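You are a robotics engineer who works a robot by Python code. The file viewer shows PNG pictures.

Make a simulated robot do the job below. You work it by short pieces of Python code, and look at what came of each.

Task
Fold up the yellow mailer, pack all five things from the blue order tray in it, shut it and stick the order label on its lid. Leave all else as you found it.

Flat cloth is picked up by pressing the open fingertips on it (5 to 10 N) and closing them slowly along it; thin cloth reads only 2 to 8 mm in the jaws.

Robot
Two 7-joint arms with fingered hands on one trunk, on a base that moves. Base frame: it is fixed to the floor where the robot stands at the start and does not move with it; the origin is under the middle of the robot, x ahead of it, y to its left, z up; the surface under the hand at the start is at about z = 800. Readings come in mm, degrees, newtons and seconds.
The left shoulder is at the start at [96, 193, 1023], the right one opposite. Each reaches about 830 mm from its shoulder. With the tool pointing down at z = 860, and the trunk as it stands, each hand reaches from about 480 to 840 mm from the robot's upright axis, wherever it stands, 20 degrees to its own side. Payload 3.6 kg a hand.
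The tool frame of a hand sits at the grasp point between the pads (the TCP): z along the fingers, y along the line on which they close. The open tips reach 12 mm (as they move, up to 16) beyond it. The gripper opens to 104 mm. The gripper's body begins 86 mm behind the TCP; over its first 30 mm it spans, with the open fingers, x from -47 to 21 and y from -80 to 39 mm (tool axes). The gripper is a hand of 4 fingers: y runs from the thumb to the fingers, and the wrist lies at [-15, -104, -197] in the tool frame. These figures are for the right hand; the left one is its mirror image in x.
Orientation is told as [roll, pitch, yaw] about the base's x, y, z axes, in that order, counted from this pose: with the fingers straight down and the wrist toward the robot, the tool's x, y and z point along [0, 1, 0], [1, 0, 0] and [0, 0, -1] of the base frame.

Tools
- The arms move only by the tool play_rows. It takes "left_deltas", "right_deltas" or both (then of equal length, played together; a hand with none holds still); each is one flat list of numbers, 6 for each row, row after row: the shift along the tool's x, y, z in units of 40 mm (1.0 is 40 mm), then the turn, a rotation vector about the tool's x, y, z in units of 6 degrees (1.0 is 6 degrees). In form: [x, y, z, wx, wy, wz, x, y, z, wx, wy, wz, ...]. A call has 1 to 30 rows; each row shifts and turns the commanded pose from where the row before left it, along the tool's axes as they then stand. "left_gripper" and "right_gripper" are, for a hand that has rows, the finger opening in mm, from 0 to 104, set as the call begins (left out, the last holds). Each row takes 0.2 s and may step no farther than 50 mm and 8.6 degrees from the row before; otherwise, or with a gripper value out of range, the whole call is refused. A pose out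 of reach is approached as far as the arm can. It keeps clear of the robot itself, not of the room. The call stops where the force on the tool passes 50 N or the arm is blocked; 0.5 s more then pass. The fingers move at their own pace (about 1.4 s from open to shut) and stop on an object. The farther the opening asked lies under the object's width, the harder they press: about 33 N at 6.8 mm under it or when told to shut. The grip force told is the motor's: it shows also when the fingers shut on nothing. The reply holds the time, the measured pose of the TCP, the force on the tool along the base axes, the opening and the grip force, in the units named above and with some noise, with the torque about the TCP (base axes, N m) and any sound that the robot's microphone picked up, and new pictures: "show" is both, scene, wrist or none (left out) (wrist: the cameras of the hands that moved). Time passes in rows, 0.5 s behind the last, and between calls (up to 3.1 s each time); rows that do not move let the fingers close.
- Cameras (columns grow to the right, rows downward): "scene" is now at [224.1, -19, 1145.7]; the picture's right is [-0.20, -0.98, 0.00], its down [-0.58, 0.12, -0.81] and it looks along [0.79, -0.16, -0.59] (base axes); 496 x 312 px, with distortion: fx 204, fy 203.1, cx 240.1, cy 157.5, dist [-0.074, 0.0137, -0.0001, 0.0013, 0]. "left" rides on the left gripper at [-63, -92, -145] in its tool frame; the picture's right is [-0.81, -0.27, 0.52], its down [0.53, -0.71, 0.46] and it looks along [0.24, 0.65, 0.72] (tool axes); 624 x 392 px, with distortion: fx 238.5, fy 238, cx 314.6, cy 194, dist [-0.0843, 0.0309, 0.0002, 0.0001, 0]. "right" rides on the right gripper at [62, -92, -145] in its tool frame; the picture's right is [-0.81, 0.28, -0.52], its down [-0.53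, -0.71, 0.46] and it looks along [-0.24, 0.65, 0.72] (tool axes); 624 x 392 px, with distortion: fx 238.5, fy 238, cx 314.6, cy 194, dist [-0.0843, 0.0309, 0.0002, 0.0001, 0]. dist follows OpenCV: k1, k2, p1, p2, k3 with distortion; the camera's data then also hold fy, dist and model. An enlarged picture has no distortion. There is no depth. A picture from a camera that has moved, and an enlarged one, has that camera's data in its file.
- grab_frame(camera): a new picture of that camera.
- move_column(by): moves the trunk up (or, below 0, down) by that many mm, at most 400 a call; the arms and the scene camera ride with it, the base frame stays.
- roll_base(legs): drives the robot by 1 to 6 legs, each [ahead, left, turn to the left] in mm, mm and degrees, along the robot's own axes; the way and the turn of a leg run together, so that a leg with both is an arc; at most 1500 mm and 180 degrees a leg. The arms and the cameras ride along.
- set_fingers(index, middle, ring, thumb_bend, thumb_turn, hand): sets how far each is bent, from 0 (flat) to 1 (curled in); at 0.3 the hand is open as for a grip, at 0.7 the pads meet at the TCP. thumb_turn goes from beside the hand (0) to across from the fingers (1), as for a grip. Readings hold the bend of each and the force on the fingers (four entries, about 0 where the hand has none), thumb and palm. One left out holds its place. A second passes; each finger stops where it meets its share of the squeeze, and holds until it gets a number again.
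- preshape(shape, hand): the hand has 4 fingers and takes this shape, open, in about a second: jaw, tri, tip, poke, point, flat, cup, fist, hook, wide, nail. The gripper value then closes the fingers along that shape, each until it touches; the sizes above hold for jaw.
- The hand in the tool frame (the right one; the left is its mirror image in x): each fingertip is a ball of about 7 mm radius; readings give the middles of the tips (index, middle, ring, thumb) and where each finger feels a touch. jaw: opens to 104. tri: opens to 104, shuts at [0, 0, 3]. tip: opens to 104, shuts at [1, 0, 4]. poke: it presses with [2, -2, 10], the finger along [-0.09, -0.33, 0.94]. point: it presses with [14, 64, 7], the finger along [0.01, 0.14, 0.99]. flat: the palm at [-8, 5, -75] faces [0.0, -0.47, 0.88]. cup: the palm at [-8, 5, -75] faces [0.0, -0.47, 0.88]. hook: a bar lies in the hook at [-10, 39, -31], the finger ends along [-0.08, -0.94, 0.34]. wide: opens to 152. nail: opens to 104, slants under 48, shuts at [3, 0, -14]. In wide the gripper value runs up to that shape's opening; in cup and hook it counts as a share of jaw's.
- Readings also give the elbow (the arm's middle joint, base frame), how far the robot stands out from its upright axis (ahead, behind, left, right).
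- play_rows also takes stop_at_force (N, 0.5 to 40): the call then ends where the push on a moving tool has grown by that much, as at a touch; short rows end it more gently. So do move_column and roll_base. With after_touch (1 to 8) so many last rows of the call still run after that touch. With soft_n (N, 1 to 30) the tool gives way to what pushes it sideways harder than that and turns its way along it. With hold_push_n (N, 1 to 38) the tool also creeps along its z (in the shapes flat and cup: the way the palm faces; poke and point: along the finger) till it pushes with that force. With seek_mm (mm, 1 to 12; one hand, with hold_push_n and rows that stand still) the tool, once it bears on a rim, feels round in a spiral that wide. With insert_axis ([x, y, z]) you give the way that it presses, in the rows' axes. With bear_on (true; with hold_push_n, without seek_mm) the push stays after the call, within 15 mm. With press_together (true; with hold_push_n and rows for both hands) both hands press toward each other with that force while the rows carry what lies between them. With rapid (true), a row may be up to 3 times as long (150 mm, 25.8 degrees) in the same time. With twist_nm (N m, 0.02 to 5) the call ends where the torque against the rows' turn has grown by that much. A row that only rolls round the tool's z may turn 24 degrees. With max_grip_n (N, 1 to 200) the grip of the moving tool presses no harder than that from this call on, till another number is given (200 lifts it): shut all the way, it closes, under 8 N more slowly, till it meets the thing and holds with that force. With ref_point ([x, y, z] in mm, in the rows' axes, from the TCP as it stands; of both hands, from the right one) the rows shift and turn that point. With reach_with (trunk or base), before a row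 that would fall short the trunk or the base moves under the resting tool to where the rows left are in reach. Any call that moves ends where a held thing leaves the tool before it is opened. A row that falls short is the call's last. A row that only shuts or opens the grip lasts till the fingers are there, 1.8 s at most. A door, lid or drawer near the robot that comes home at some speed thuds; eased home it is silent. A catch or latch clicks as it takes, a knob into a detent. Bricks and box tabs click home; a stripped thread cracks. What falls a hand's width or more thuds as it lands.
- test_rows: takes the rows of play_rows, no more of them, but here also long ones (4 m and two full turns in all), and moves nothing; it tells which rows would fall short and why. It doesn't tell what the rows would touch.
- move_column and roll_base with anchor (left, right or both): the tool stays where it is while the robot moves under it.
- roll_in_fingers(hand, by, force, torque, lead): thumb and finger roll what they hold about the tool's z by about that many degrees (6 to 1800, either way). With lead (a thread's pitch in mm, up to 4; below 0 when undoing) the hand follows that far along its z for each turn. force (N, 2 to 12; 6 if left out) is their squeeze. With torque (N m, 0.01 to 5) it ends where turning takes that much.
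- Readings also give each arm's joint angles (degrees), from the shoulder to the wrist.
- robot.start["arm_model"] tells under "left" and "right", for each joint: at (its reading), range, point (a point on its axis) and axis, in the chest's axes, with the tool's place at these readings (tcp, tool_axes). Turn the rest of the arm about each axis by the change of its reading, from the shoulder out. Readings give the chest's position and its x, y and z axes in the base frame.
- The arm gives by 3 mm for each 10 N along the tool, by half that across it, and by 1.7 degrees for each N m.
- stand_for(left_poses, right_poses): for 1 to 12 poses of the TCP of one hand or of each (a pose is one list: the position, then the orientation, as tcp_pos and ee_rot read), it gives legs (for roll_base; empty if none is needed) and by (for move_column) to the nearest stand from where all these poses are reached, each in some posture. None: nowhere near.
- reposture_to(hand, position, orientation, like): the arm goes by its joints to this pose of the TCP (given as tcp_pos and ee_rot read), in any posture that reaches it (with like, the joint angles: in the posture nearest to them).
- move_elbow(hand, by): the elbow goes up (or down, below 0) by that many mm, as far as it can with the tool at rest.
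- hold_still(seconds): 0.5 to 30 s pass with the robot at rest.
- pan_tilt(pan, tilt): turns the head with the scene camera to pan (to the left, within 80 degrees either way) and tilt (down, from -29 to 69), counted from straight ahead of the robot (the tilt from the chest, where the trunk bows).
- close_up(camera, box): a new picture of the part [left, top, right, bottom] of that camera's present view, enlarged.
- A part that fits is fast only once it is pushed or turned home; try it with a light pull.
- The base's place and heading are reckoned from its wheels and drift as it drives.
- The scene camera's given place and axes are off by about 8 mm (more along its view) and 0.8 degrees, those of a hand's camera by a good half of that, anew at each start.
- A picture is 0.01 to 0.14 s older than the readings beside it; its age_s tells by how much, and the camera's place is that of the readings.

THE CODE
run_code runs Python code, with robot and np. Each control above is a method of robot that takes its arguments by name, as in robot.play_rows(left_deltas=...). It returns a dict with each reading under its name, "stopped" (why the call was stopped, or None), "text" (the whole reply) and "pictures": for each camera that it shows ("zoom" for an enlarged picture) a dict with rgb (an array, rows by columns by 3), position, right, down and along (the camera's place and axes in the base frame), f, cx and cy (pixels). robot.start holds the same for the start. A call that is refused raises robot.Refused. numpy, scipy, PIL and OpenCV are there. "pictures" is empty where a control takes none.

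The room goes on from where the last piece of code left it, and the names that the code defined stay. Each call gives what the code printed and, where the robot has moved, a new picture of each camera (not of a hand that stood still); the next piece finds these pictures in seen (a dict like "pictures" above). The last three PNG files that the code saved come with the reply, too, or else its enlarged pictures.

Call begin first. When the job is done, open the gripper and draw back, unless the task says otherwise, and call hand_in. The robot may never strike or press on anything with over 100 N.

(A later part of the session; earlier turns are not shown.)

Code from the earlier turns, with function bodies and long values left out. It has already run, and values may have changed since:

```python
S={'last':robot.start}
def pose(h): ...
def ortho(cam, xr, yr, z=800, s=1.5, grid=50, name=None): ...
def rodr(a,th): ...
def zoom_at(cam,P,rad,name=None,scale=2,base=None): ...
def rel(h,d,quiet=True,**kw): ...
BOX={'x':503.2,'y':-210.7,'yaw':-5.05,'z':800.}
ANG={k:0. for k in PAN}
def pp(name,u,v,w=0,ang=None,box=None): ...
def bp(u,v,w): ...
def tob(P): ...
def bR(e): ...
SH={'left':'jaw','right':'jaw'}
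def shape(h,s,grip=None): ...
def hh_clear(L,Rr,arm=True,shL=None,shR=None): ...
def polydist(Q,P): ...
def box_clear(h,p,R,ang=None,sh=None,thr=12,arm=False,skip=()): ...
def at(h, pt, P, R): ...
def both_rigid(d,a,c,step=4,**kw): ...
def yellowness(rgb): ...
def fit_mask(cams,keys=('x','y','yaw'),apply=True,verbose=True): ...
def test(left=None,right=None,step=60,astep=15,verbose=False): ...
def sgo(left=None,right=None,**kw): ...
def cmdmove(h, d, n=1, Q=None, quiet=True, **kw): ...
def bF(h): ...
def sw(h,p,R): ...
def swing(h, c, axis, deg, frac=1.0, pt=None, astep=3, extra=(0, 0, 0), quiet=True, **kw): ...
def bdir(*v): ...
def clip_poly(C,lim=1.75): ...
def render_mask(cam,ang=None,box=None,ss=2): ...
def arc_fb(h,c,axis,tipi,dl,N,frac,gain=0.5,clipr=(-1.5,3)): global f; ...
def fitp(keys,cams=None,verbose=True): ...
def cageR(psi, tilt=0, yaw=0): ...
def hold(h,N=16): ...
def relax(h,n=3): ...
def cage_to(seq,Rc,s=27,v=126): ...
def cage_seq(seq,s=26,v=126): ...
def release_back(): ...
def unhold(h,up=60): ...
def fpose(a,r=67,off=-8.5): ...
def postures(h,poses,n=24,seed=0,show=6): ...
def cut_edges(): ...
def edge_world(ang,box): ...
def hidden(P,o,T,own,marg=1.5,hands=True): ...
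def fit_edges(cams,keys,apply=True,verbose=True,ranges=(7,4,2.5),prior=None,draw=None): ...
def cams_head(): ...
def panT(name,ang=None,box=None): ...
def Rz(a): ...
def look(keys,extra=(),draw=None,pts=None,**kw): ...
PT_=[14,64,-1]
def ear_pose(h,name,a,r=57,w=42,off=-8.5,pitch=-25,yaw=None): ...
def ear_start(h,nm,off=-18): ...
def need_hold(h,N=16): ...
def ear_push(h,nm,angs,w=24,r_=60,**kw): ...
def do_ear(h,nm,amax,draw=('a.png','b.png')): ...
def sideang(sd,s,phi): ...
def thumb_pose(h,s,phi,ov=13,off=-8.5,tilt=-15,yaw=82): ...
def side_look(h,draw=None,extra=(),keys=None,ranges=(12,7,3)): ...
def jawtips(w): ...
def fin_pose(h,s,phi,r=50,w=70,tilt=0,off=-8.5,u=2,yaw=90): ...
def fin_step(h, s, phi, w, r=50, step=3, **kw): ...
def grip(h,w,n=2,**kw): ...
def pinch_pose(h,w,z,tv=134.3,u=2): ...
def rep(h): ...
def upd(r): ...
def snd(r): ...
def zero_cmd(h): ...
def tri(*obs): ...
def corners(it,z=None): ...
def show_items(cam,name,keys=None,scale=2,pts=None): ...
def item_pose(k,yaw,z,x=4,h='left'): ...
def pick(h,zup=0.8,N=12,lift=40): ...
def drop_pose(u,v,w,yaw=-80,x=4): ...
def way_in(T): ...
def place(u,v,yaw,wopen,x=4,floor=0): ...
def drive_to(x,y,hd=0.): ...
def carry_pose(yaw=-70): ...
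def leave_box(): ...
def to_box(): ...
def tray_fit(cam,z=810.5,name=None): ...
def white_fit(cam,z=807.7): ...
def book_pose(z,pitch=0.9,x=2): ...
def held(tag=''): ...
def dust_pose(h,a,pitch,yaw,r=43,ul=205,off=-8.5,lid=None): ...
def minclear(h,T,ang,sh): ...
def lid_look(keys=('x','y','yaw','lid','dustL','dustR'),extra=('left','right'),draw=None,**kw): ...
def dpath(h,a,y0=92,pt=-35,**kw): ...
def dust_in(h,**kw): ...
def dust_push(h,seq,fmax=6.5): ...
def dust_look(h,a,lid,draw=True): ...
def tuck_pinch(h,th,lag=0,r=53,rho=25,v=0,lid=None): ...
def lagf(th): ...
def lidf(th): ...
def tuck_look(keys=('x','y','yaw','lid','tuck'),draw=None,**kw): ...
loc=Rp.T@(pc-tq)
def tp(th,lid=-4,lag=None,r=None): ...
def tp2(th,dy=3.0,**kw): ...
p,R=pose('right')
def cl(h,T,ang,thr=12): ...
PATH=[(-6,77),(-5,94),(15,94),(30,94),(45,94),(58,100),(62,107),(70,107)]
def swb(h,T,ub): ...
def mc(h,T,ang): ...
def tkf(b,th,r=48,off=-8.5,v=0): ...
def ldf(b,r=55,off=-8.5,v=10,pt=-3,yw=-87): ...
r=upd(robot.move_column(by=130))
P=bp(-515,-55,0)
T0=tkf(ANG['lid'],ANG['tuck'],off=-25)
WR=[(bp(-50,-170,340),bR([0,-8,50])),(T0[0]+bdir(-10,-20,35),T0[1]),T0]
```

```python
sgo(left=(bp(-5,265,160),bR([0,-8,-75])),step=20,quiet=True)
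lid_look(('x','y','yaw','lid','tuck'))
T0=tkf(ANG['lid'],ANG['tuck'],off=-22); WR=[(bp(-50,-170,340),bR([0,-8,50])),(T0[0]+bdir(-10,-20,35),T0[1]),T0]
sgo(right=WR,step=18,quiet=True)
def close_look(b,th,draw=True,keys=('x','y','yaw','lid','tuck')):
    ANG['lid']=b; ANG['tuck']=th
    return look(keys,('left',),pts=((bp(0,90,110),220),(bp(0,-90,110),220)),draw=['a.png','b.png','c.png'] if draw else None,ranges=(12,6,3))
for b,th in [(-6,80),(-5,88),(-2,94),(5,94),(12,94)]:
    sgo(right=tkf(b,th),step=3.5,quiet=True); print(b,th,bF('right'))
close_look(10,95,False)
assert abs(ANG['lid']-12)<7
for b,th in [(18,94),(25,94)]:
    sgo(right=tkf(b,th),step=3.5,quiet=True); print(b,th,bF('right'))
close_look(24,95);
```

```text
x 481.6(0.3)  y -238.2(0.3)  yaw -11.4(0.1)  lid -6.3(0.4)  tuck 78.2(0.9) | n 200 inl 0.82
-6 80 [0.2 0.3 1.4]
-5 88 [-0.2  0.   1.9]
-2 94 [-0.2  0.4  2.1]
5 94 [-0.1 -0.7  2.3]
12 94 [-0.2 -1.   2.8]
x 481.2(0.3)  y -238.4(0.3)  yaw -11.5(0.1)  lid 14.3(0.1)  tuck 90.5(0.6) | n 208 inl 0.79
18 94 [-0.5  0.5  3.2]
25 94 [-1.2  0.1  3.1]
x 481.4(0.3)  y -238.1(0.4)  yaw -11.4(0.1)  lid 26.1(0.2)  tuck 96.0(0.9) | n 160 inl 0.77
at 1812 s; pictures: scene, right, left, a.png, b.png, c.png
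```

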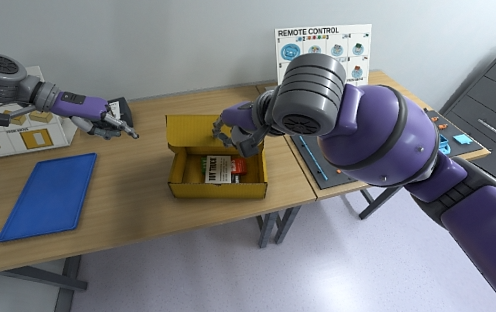

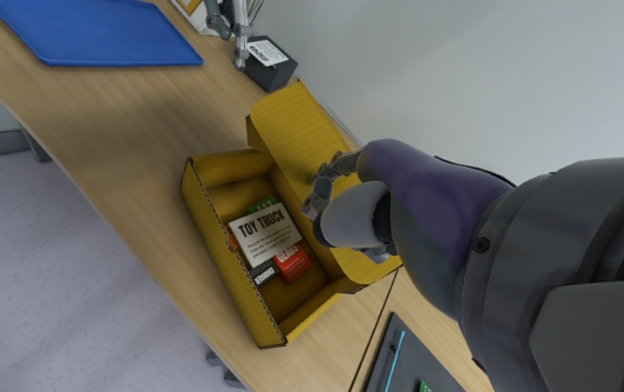

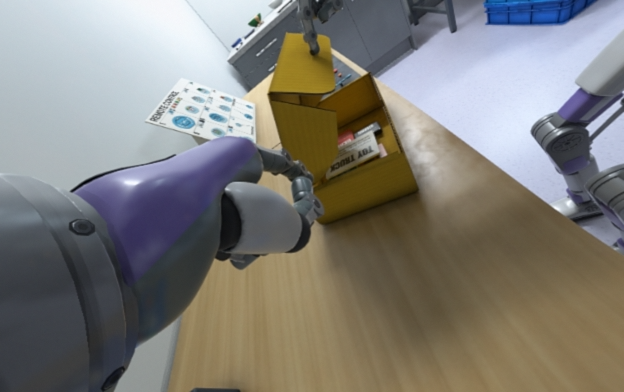

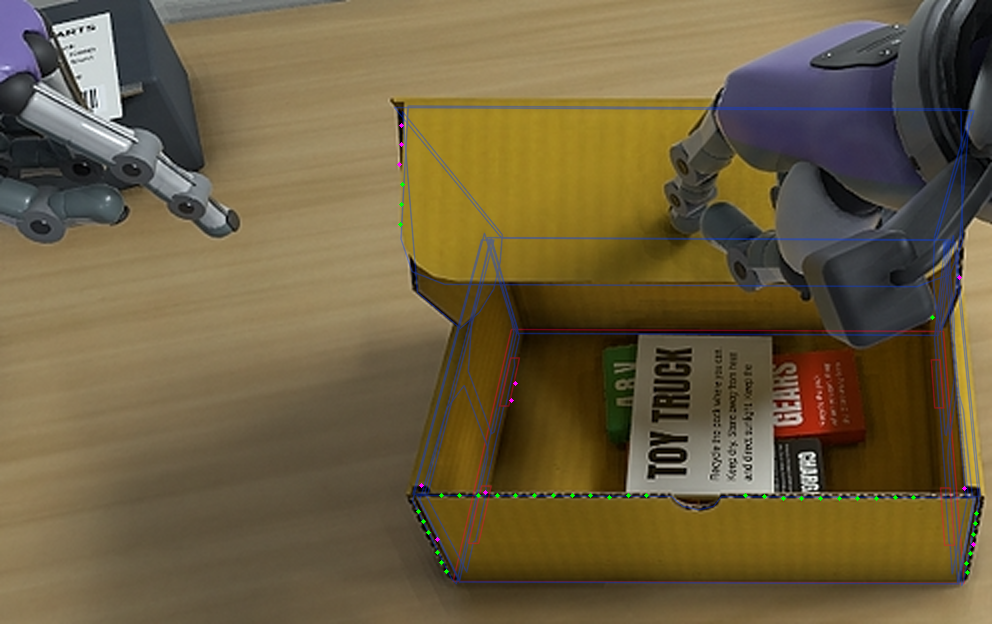

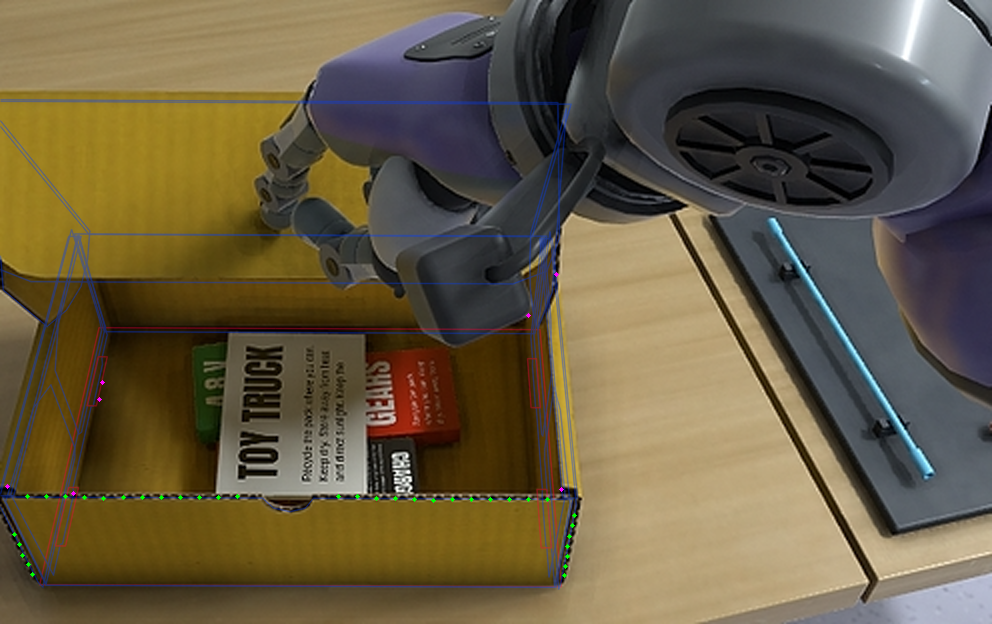

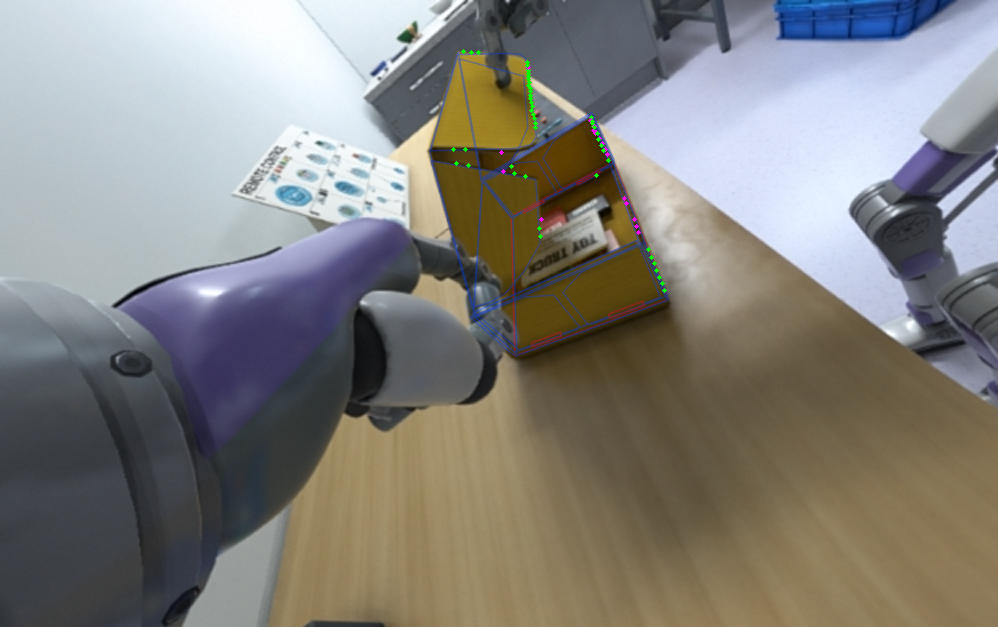

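```python
for b,th in [(32,94),(38,94),(44,94)]:
    sgo(right=tkf(b,th),step=3.5,quiet=True); f=bF('right'); print(b,th,f); assert np.linalg.norm(f)<6
close_look(45,96,False)
b0=ANG['lid']
W=[(ldf(b0,off=-45,v=110)[0],ldf(b0)[1]),ldf(b0,off=-35,v=10),ldf(b0,off=-14,v=10)]
print([(cl('left',w,None,10),hh_clear(w,pose('right'))) for w in W])
sgo(left=W,step=12,quiet=True); print(bF('left'))
close_look(b0,ANG['tuck']);
```

```text
32 94 [-0.9 -0.5  2.1]
38 94 [-1.2  0.2  1.6]
44 94 [ 0.  -0.   0.1]
x 482.1(0.4)  y -237.6(0.4)  yaw -11.5(0.1)  lid 65.9(0.3)  tuck 101.5(0.4) | n 102 inl 0.77
[([], (148.3, 'indextip', 'indextip')), ([], (99.9, 'thumbtip', 'indextip')), ([], (93.6, 'index', 'indextip'))]
[0.2 0.3 0. ]
x 485.6(0.3)  y -243.1(0.5)  yaw -20.6(0.2)  lid 62.8(0.1)  tuck 102.0(0.2) | n 77 inl 0.71
at 1823 s; pictures: scene, right, left, a.png, b.png, c.png
```

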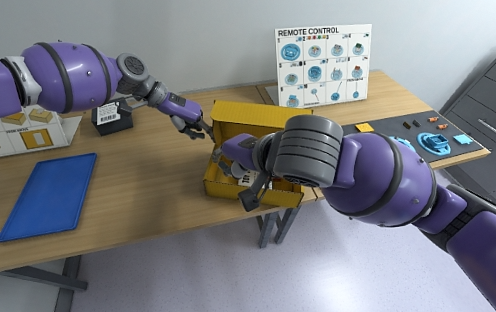

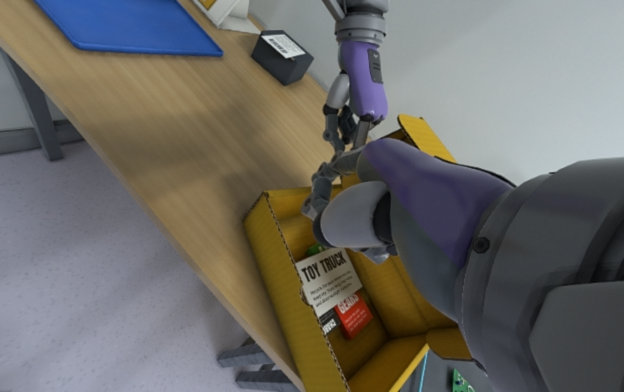

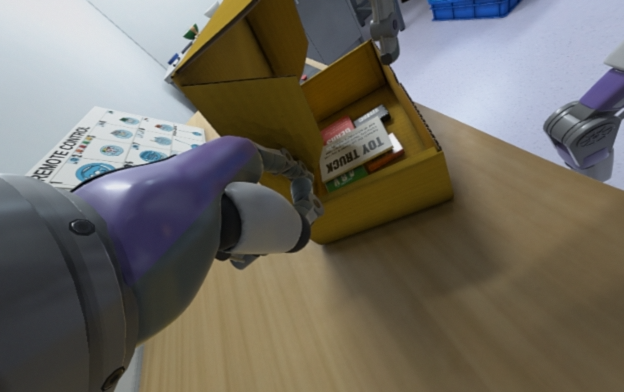

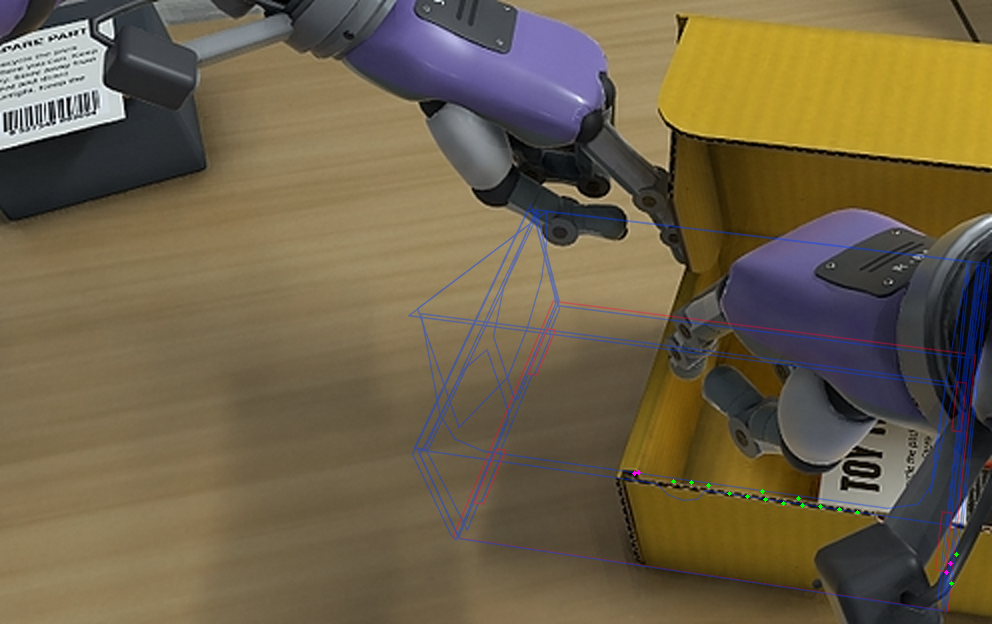

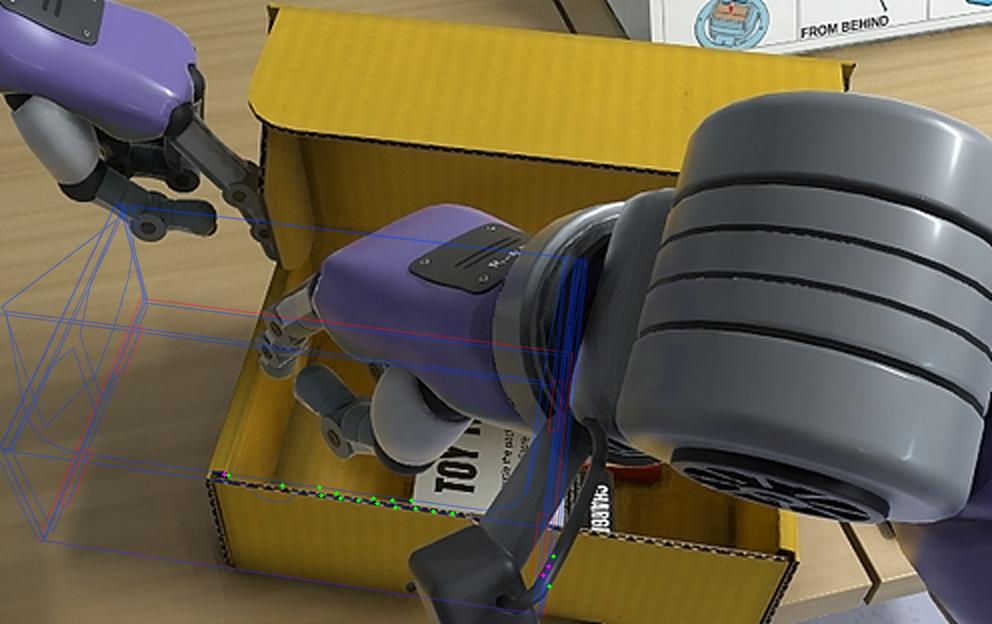

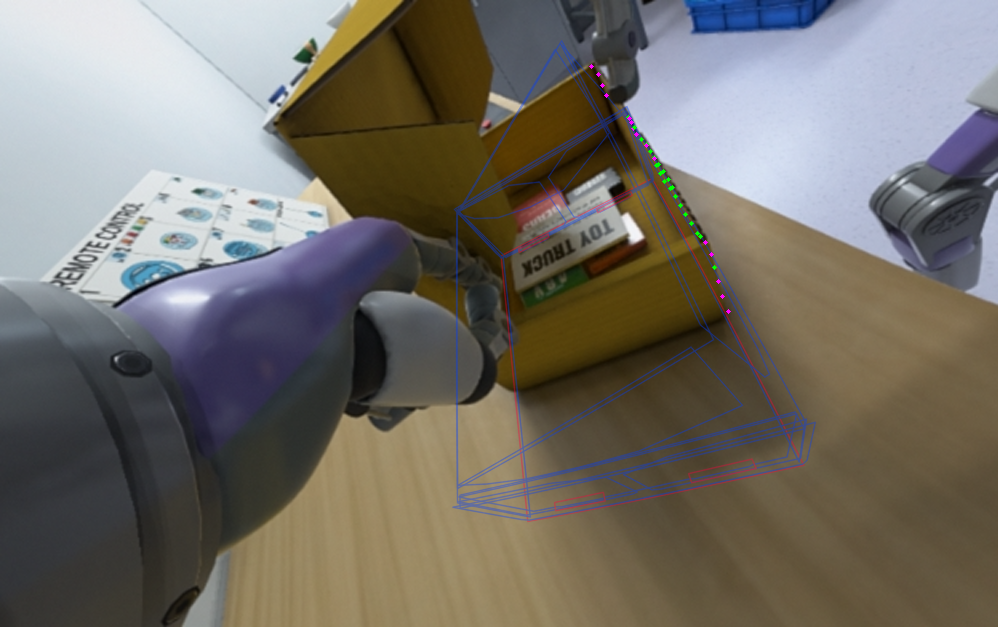

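```python
BOX.update(x=481.6,y=-238.2,yaw=-11.4)
rel('left',bdir(0,110,30),step=12)
rel('right',bdir(-40,0,30),step=10)
sgo(right=[(bp(-130,-120,300),bR([0,-8,50])),(bp(-90,-330,330),bR([0,-8,55]))],step=18,quiet=True)
upd(robot.pan_tilt(pan=-8,tilt=50))
V=zoom_at('scene',[470,-420,830],330,'a.png')
ortho(V,(300,720),(-760,-150),z=800,s=1.6,grid=50,name='b.png');
```

```text
at 1833 s; pictures: scene, right, left, a.png, b.png
```

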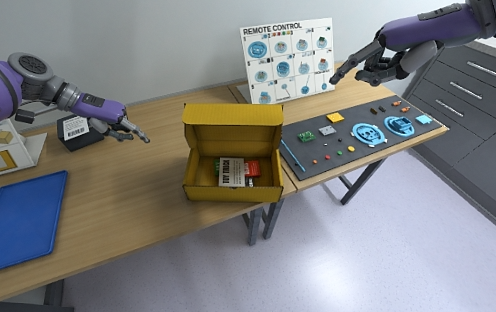

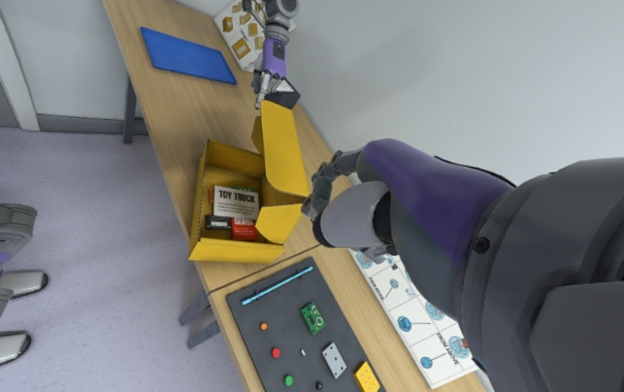

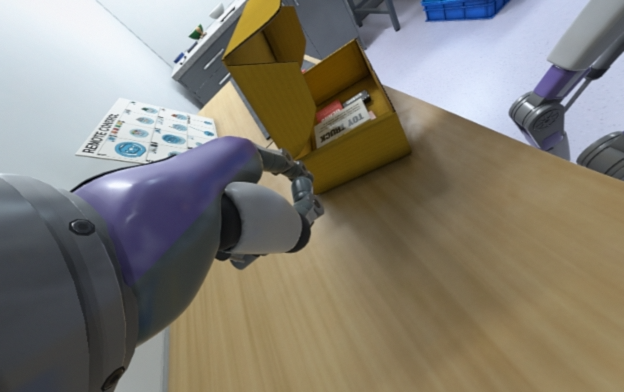

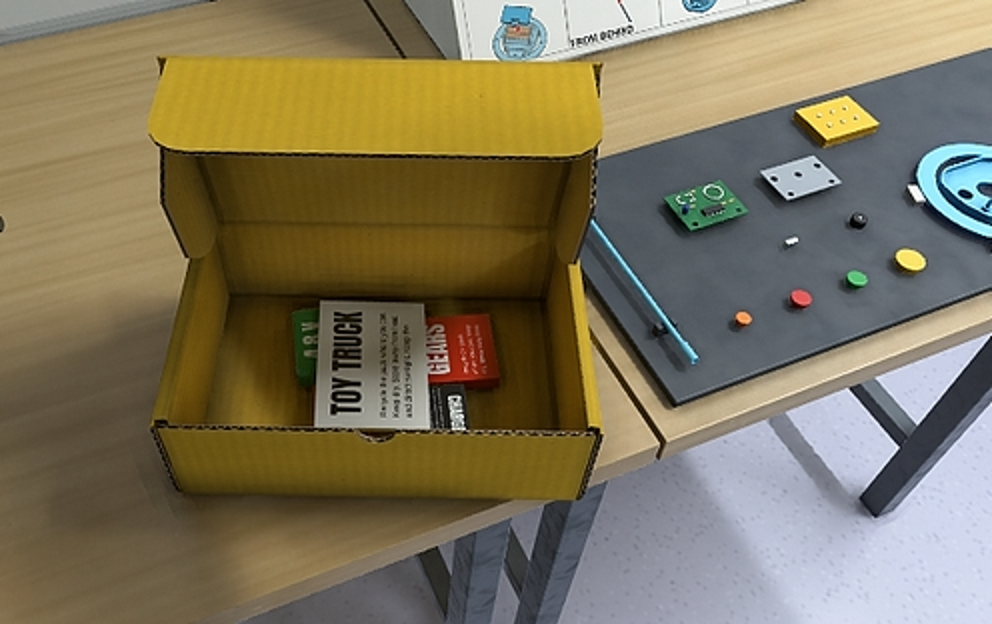

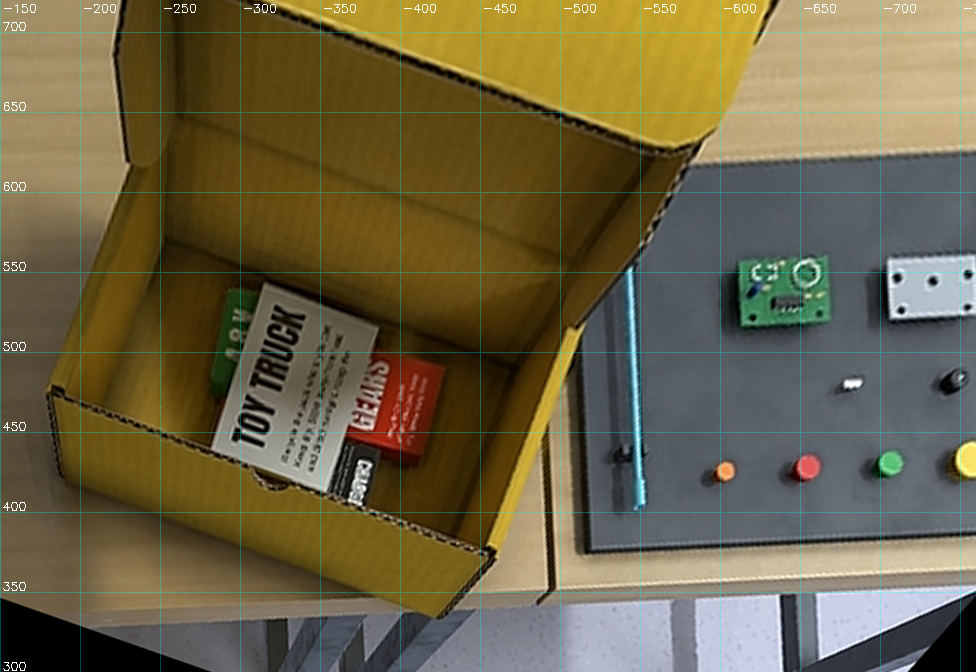

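```python
BOX.update(x=454,y=-334,yaw=-20); ANG.update(lid=15,tuck=78)
shape('left','jaw',36)
lid_look(('x','y','yaw','lid','tuck','dustL','dustR'),draw=['a.png',None,'b.png','c.png'],ranges=(10,6,3))
T=at('left',[-3,0,3],bp(-50,122.5,58),bR([0,0,-88])); W=[(T[0]+bdir(-5,40,70),T[1]),(T[0]+[0,0,45],T[1]),T]
print([(sw('left',*w),box_clear('left',*w,thr=12,arm=True)) for w in W],test(left=W))
```

```text
x 451.2(0.3)  y -334.4(0.3)  yaw -20.7(0.1)  lid 12.7(0.3)  tuck 75.7(0.9)  dustL 93.1(0.3)  dustR 92.7(0.2) | n 205 inl 0.79
[(453, []), (455, [('dustL', 'ring', 8), ('dustL', 'palm', -4)]), (468, [('dustL', 'palm', 1)])] True
at 1835 s; pictures: scene, left, a.png, b.png, c.png
```

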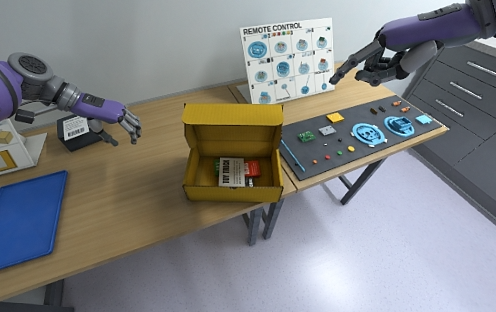

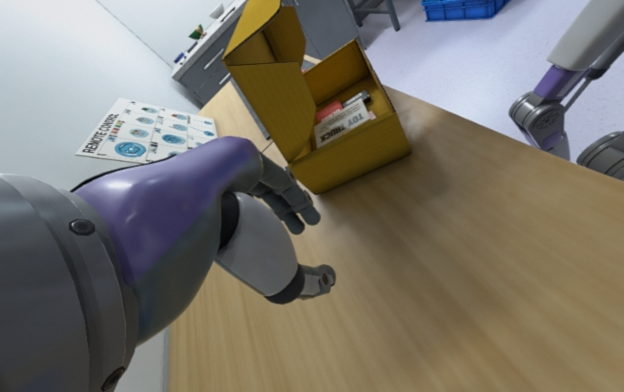

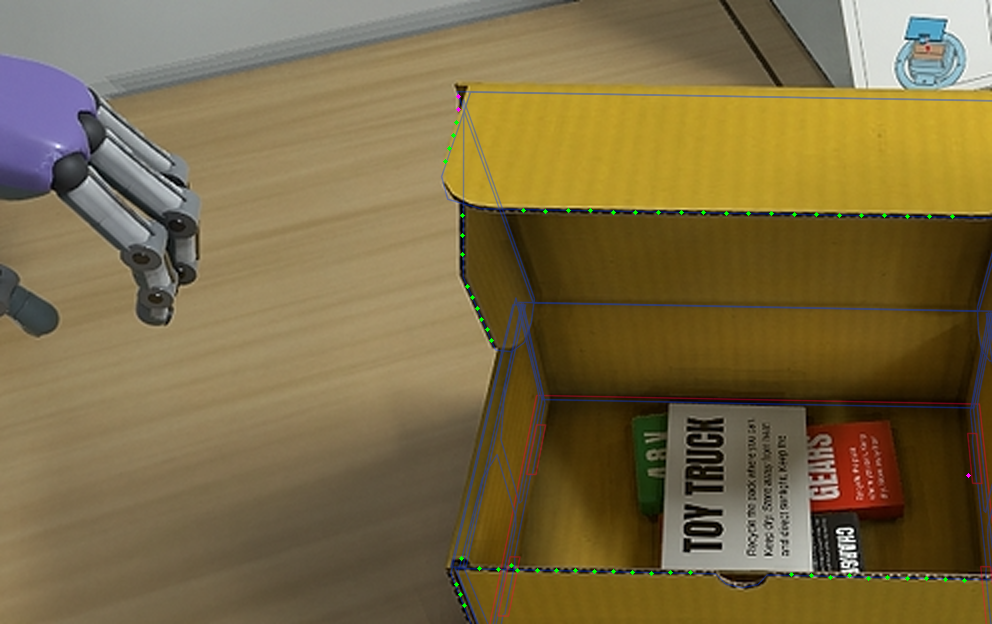

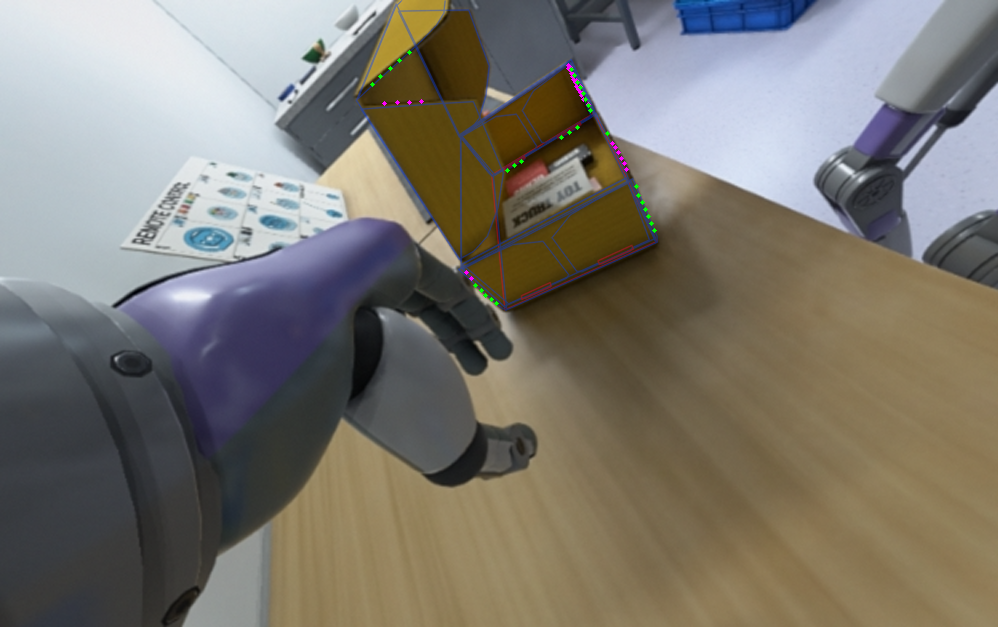

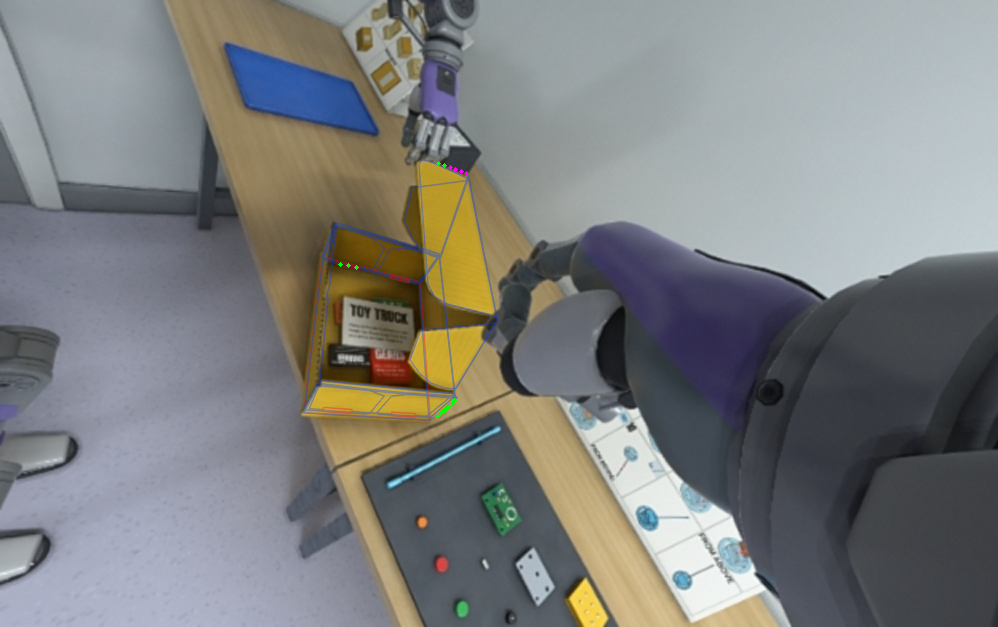

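```python
RW=rodr(bdir(0,1,0),np.radians(-18))@bR([0,0,-89])
T=at('left',[-3,0,3],bp(-48,122.5,56),RW); W=[(T[0]+bdir(-22,30,70),T[1]),(T[0]+bdir(-14,0,45),T[1]),T]
c_=[box_clear('left',*w,thr=8,arm=True) for w in W]; print(RW[:,2]@Rz(BOX['yaw']),c_); assert not any(c_)
sgo(left=W,step=12,quiet=True)
grip('left',0,n=6,max_grip_n=26); rep('left')
p,R=pose('left'); B0=dict(BOX); loc=Rz(B0['yaw']).T@(p-np.array([B0['x'],B0['y'],p[2]]))
def drag_to(x,y,yaw): return np.array([x,y,p[2]])+Rz(yaw)@loc,Rz(yaw-B0['yaw'])@R
W=[drag_to(462,-300,-19),drag_to(485,-240,-11),drag_to(505,-175,-1)]
r=sgo(left=W,step=5,astep=1,quiet=True); rep('left')
BOX.update(x=505,y=-175,yaw=-3)
upd(robot.pan_tilt(pan=10,tilt=50))
fit_mask([zoom_at('scene',bp(0,0,80),330)],('x','y','yaw'))
lid_look(('x','y','yaw','lid','tuck'),draw=['a.png',None,'b.png','c.png'],ranges=(10,6,3));
```

```text
[ 0.3 -0.  -1. ] [[], [], [('front', 'index', 5)]]
Traceback (most recent call last):
  File "code187", line 3, in <module>
    c_=[box_clear('left',*w,thr=8,arm=True) for w in W]; print(RW[:,2]@Rz(BOX['yaw']),c_); assert not any(c_)
                                                                                                  ^^^^^^^^^^^
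AssertionError
at 1835 s; pictures: none, as the robot has not moved
```

```python
T=at('left',[-3,0,3],bp(-43,122.5,56),RW); W=[(T[0]+bdir(-24,30,70),T[1]),(T[0]+bdir(-12,0,45),T[1]),T]
c_=[box_clear('left',*w,thr=8,arm=True) for w in W]; print(c_); assert not any(c_)
sgo(left=W,step=12,quiet=True)
grip('left',0,n=6,max_grip_n=26); rep('left')
p,R=pose('left'); B0=dict(BOX); loc=Rz(B0['yaw']).T@(p-np.array([B0['x'],B0['y'],p[2]]))
def drag_to(x,y,yaw): return np.array([x,y,p[2]])+Rz(yaw)@loc,Rz(yaw-B0['yaw'])@R
W=[drag_to(462,-300,-19),drag_to(485,-240,-11),drag_to(505,-175,-1)]
r=sgo(left=W,step=5,astep=1,quiet=True); rep('left')
BOX.update(x=505,y=-175,yaw=-3)
upd(robot.pan_tilt(pan=10,tilt=50))
lid_look(('x','y','yaw','lid','tuck'),draw=['a.png',None,'b.png','c.png'],ranges=(14,8,3));
```

```text
[[], [], []]
F [ 0.5 -1.7  1.6] ff [15.1, 6.8, 4.2, 0.1, 24.6] w 0.6 g 25.9 tips [-52.  116.3  51.4 -35.8 115.9  57.8 -46.8 135.2  55.3]
F [-0.  -0.4  0.2] ff [15.2, 6.4, 3.8, 0.0, 25.3] w 0.0 g 26.5 tips [-93.1 260.4  51.7 -76.9 265.7  58.1 -95.1 279.5  55.2]
x 508.3(0.3)  y -171.1(0.3)  yaw 1.1(0.1)  lid 12.2(0.1)  tuck 76.7(0.4) | n 184 inl 0.87
at 1852 s; pictures: scene, left, a.png, b.png, c.png
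```

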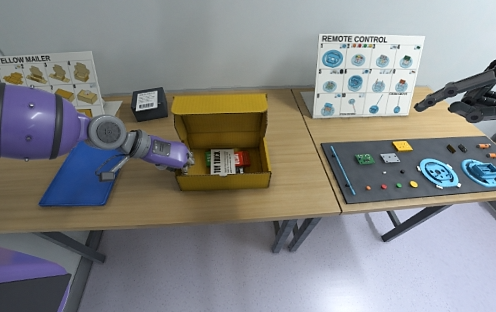

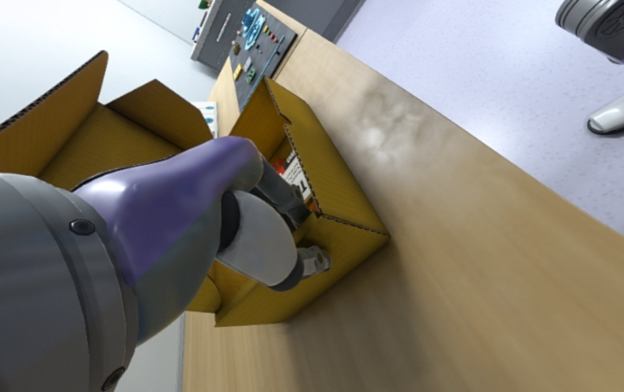

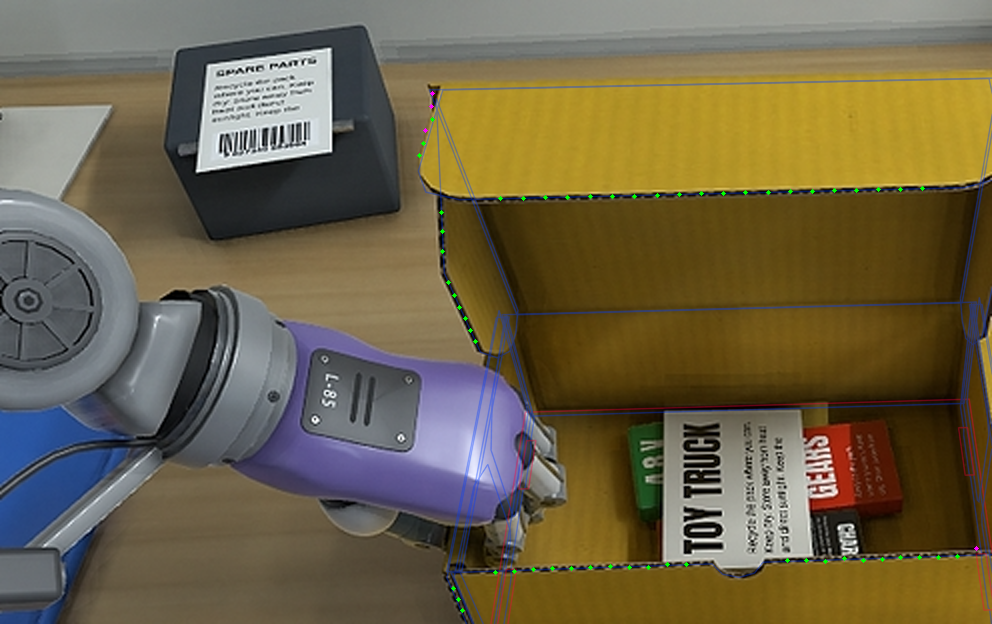

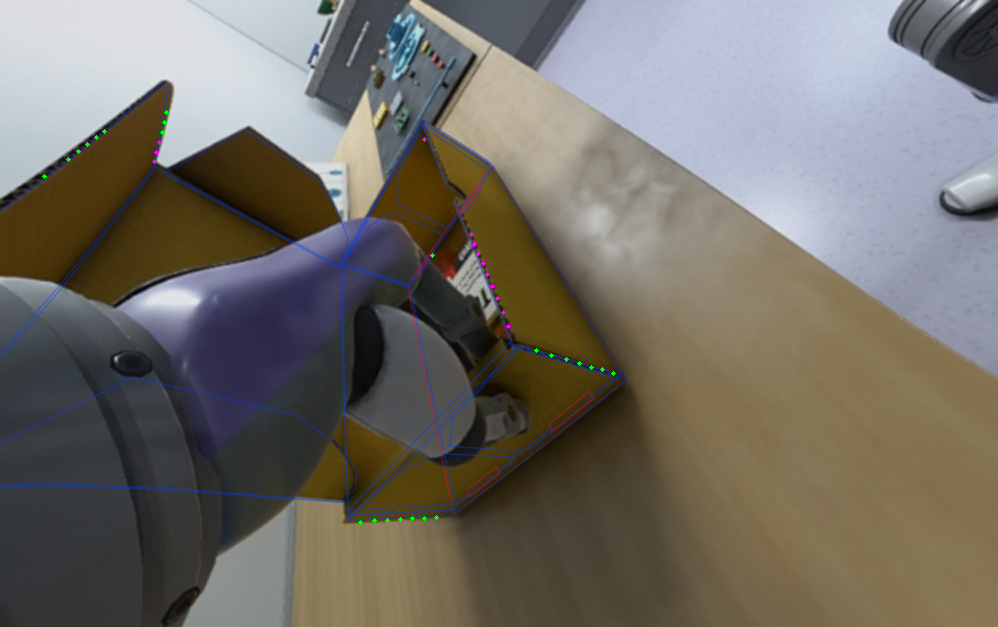

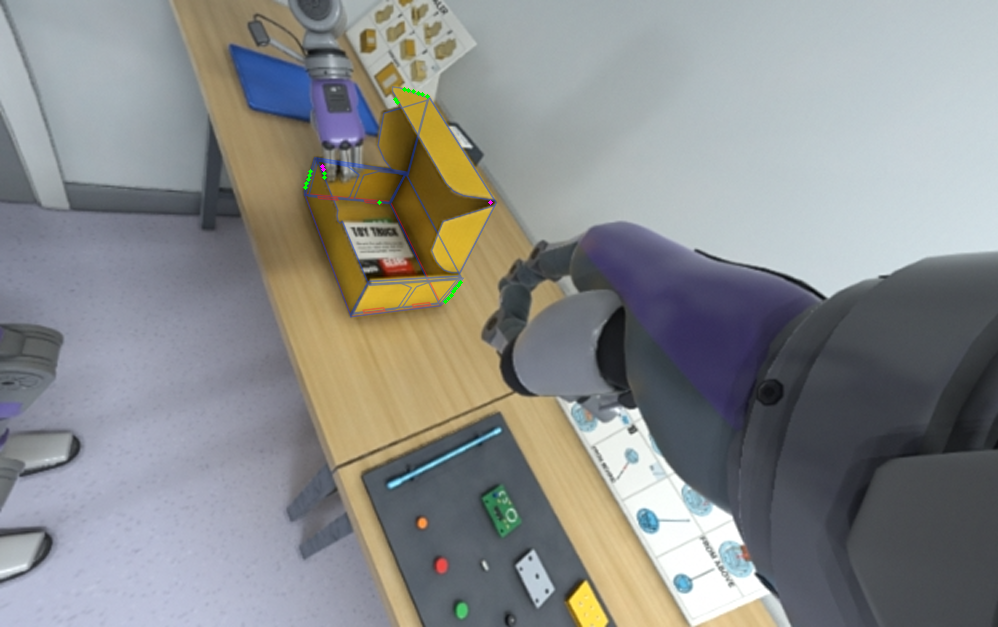

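```python
grip('left',36,n=4,max_grip_n=200); p,R=pose('left')
sgo(left=[(p+bdir(-12,0,45),R),(p+bdir(-24,40,75),R),(bp(-40,290,170),bR([0,-8,-72]))],step=14,quiet=True)
shape('right','jaw',104); SH['right']=104.
p,R=pose('right'); sgo(right=(bp(-160,-330,340),bR([0,0,40])),step=20,quiet=True)
P=bp(-525,10,0); drive_to(P[0],P[1],BOX['yaw']); upd(robot.pan_tilt(pan=0,tilt=50))
lid_look(('x','y','yaw','lid','tuck'),draw=['a.png',None,'b.png'],ranges=(8,5,3))
VS=-3
def st1(b,rl,pitch,w=104,off=-8.5):
    return at('right',[-3,w/2+6.7,4.1],pp('lid',318-rl,VS,off,{'lid':b}),bR([0,pitch,0]))
def st2(b,th,rl=60,rt=48,gap=0):
    Pf=pp('lid',318-rl,VS,-8.5,{'lid':b}); Pt=pp('tuck',318+rt,VS,-8.5-gap,{'lid':b,'tuck':th}); d=(Pf-Pt)@Rz(BOX['yaw']); L=np.linalg.norm(d)
    w=L-14; pitch=-np.degrees(np.arctan2(d[2],d[0]))-np.degrees(1.3/L)
    return st1(b,rl,pitch,w),w,pitch
def cl2(T,w,b,th,thr=12): return [x for x in box_clear('right',*T,ang={'lid':b,'tuck':th},sh=float(w),thr=thr,arm=True)]
for b,rl,pt in [(12,32,5),(25,38,3),(38,48,-2),(48,56,-7),(55,60,-10)]:
    T=st1(b,rl,pt); print(b,sw('right',*T),cl2(T,104,b,77))
for b,th in [(55,77),(55,90),(56,100),(58,106),(63,106),(69,106),(72,104)]:
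    T,w,pt=st2(b,th); print(b,th,'w %.0f pitch %.0f'%(w,pt),sw('right',*T),'tip',tob(pp('tuck',390,50,0,{'lid':b,'tuck':th}))[[0,2]],cl2(T,w,b,th,6))
```

```text
at [-19.7, -170.9, 1.1] None
x 508.7(0.4)  y -171.0(0.3)  yaw 1.1(0.1)  lid 12.8(0.3)  tuck 74.8(0.9) | n 168 inl 0.89
12 421 [('lid', 'index', -2), ('lid', 'indextip', 0), ('lid', 'middle', 10), ('lid', 'middletip', 0), ('lid', 'ring', 5), ('lid', 'ringtip', 3), ('tuck', 'index', -3), ('tuck', 'middle', 12), ('tuck', 'ring', 5), ('tuck', 'thumb', 11)]
25 391 [('lid', 'index', 3), ('lid', 'indextip', 0), ('lid', 'middletip', 0), ('lid', 'ring', 8), ('lid', 'ringtip', 3), ('tuck', 'index', 4), ('tuck', 'ring', 11), ('tuck', 'thumb', 12), ('tuck', 'thumbtip', 12)]
38 362 [('lid', 'index', 5), ('lid', 'indextip', 0), ('lid', 'middletip', 0), ('lid', 'ring', 11), ('lid', 'ringtip', 4), ('tuck', 'index', 11), ('tuck', 'thumb', 11), ('tuck', 'thumbtip', 7)]
48 347 [('lid', 'index', 6), ('lid', 'indextip', 0), ('lid', 'middletip', 0), ('lid', 'ringtip', 4), ('tuck', 'thumb', 10), ('tuck', 'thumbtip', 3)]
55 340 [('lid', 'index', 7), ('lid', 'indextip', 0), ('lid', 'middletip', 0), ('lid', 'ringtip', 4), ('tuck', 'thumbtip', 2)]
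55 77 w 80 pitch 0 371 tip [-101.4  120.5] [('lid', 'indextip', 1), ('lid', 'middletip', 0), ('lid', 'ringtip', 4), ('tuck', 'thumbtip', 1)]
55 90 w 73 pitch -5 361 tip [-89.  109.9] [('lid', 'indextip', 1), ('lid', 'middletip', 0), ('lid', 'ringtip', 4), ('tuck', 'thumbtip', 0)]
56 100 w 67 pitch -10 353 tip [-78.5 101. ] [('lid', 'indextip', 0), ('lid', 'middletip', 0), ('lid', 'ringtip', 4), ('tuck', 'thumbtip', 0)]
58 106 w 64 pitch -15 348 tip [-72.   93.1] [('lid', 'indextip', 0), ('lid', 'middletip', 0), ('lid', 'ringtip', 4), ('tuck', 'thumbtip', 0)]
63 106 w 64 pitch -20 343 tip [-72.7  79.6] [('lid', 'indextip', 0), ('lid', 'middletip', 0), ('lid', 'ringtip', 4), ('tuck', 'thumbtip', 0)]
69 106 w 64 pitch -26 344 tip [-72.   63.5] [('lid', 'indextip', 0), ('lid', 'middletip', 0), ('lid', 'ringtip', 4), ('tuck', 'thumbtip', 0)]
72 104 w 65 pitch -28 346 tip [-73.5  55.6] [('front', 'thumbtip', 2), ('lid', 'indextip', 0), ('lid', 'middletip', 0), ('lid', 'ringtip', 4), ('tuck', 'thumbtip', 0)]
at 1865 s; pictures: scene, right, left, a.png, b.png
```

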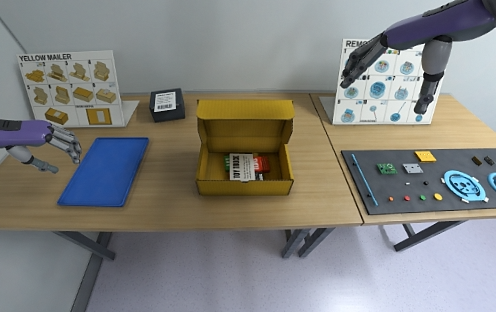

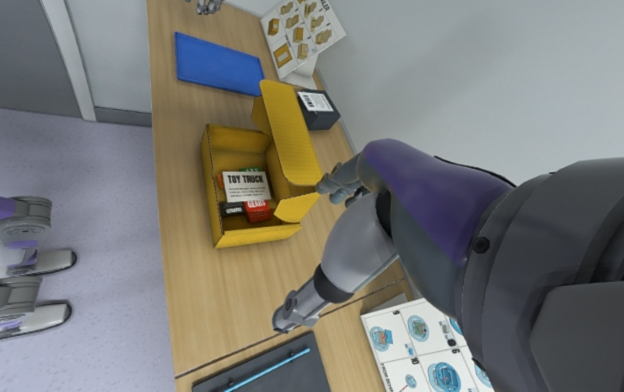

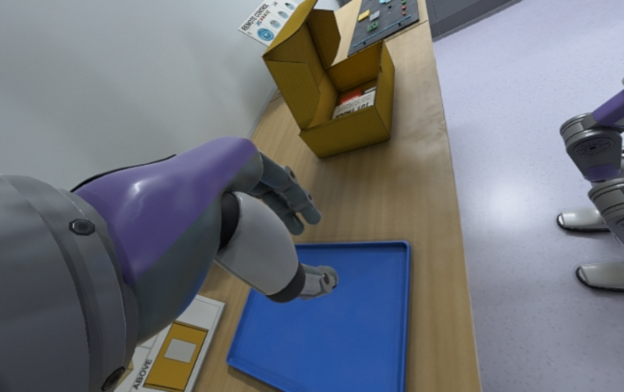

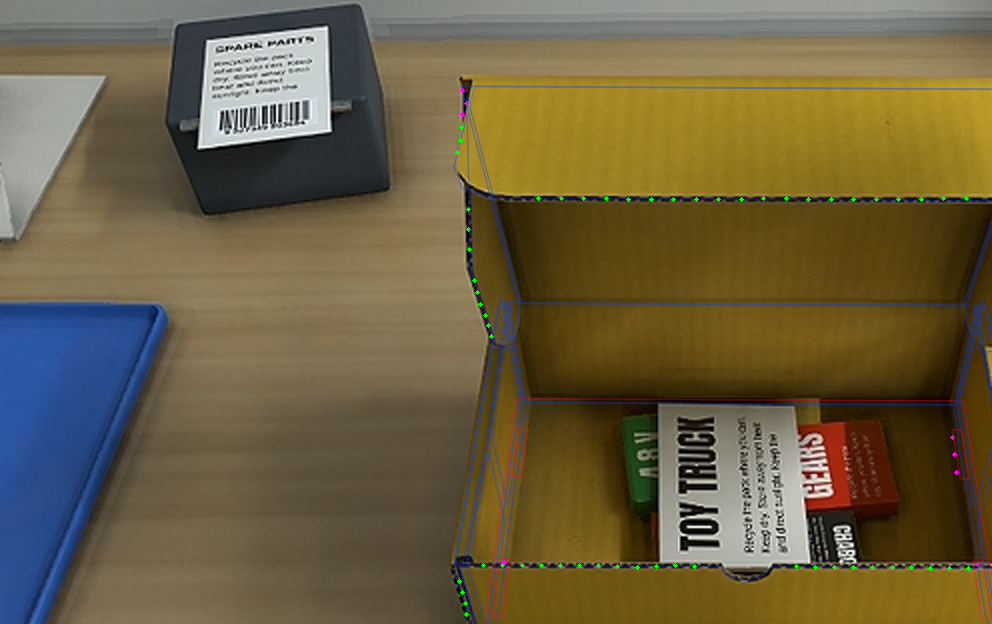

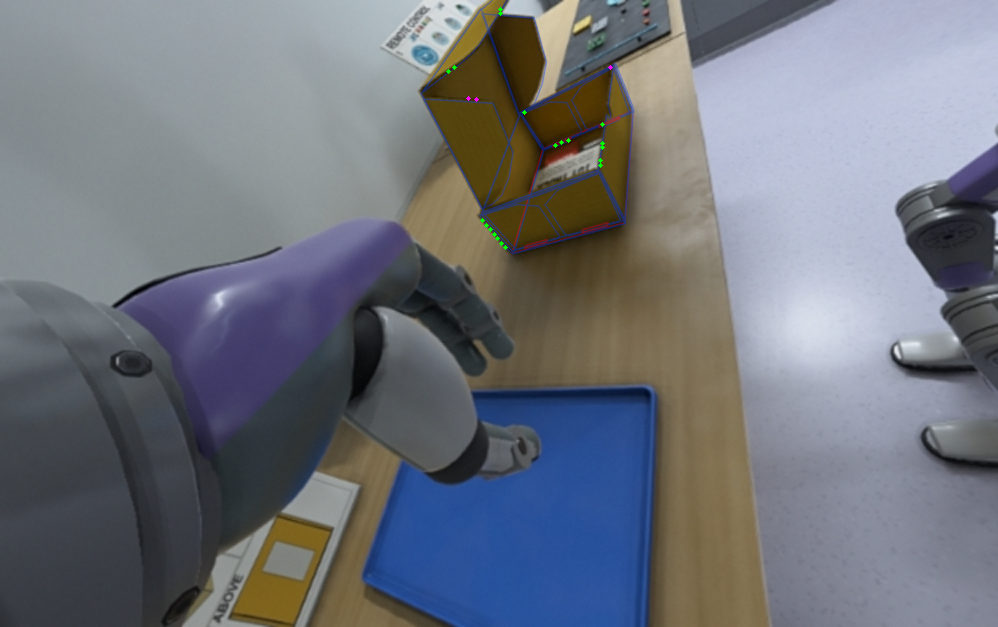

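```python
sgo(left=(bp(-55,245,125),bR([0,-12,-72])),step=20,quiet=True)
lid_look(('x','y','yaw','lid','tuck')); b0=ANG['lid']
T0=st1(b0,25,14,off=-18); W=[(bp(-40,-120,345),bR([0,5,15])),(T0[0]+[0,0,75],T0[1]),T0]
print([(sw('right',*w),cl2(w,104,b0,76,10)) for w in W])
sgo(right=W,step=16,quiet=True); print(bF('right'))
for b,rl,pt in [(b0+1,25,14),(20,30,12),(28,36,9),(35,43,6)]:
    sgo(right=st1(b,rl,pt),step=4,astep=2,quiet=True); f=bF('right'); print(b,f,S['last']['right_finger forces'][:5]); assert np.linalg.norm(f)<5
close_look(35,77);
```

```text
x 508.5(0.3)  y -171.4(0.3)  yaw 1.0(0.1)  lid 12.1(0.2)  tuck 77.2(0.5) | n 167 inl 0.88
[(375, []), (472, []), (461, [('lid', 'indextip', 10), ('lid', 'middletip', 10)])]
[-0.  -0.2  0.4]
13.060245864182136 [0.2 0.3 0.4] [0.0, 0.1, 0.1, 0.0, 0.1]
20 [0.8 0.4 0.9] [0.0, 0.7, 0.0, 0.1, 0.1]
28 [ 0.7 -0.1  0.7] [0.3, 0.9, 0.0, 0.1, 0.0]
35 [ 0.7 -0.9  1.9] [0.6, 1.2, 0.0, 0.0, 0.1]
x 508.3(0.3)  y -171.4(0.3)  yaw 1.1(0.1)  lid 35.6(0.1)  tuck 76.1(0.7) | n 133 inl 0.85
at 1888 s; pictures: scene, right, left, a.png, b.png, c.png
```

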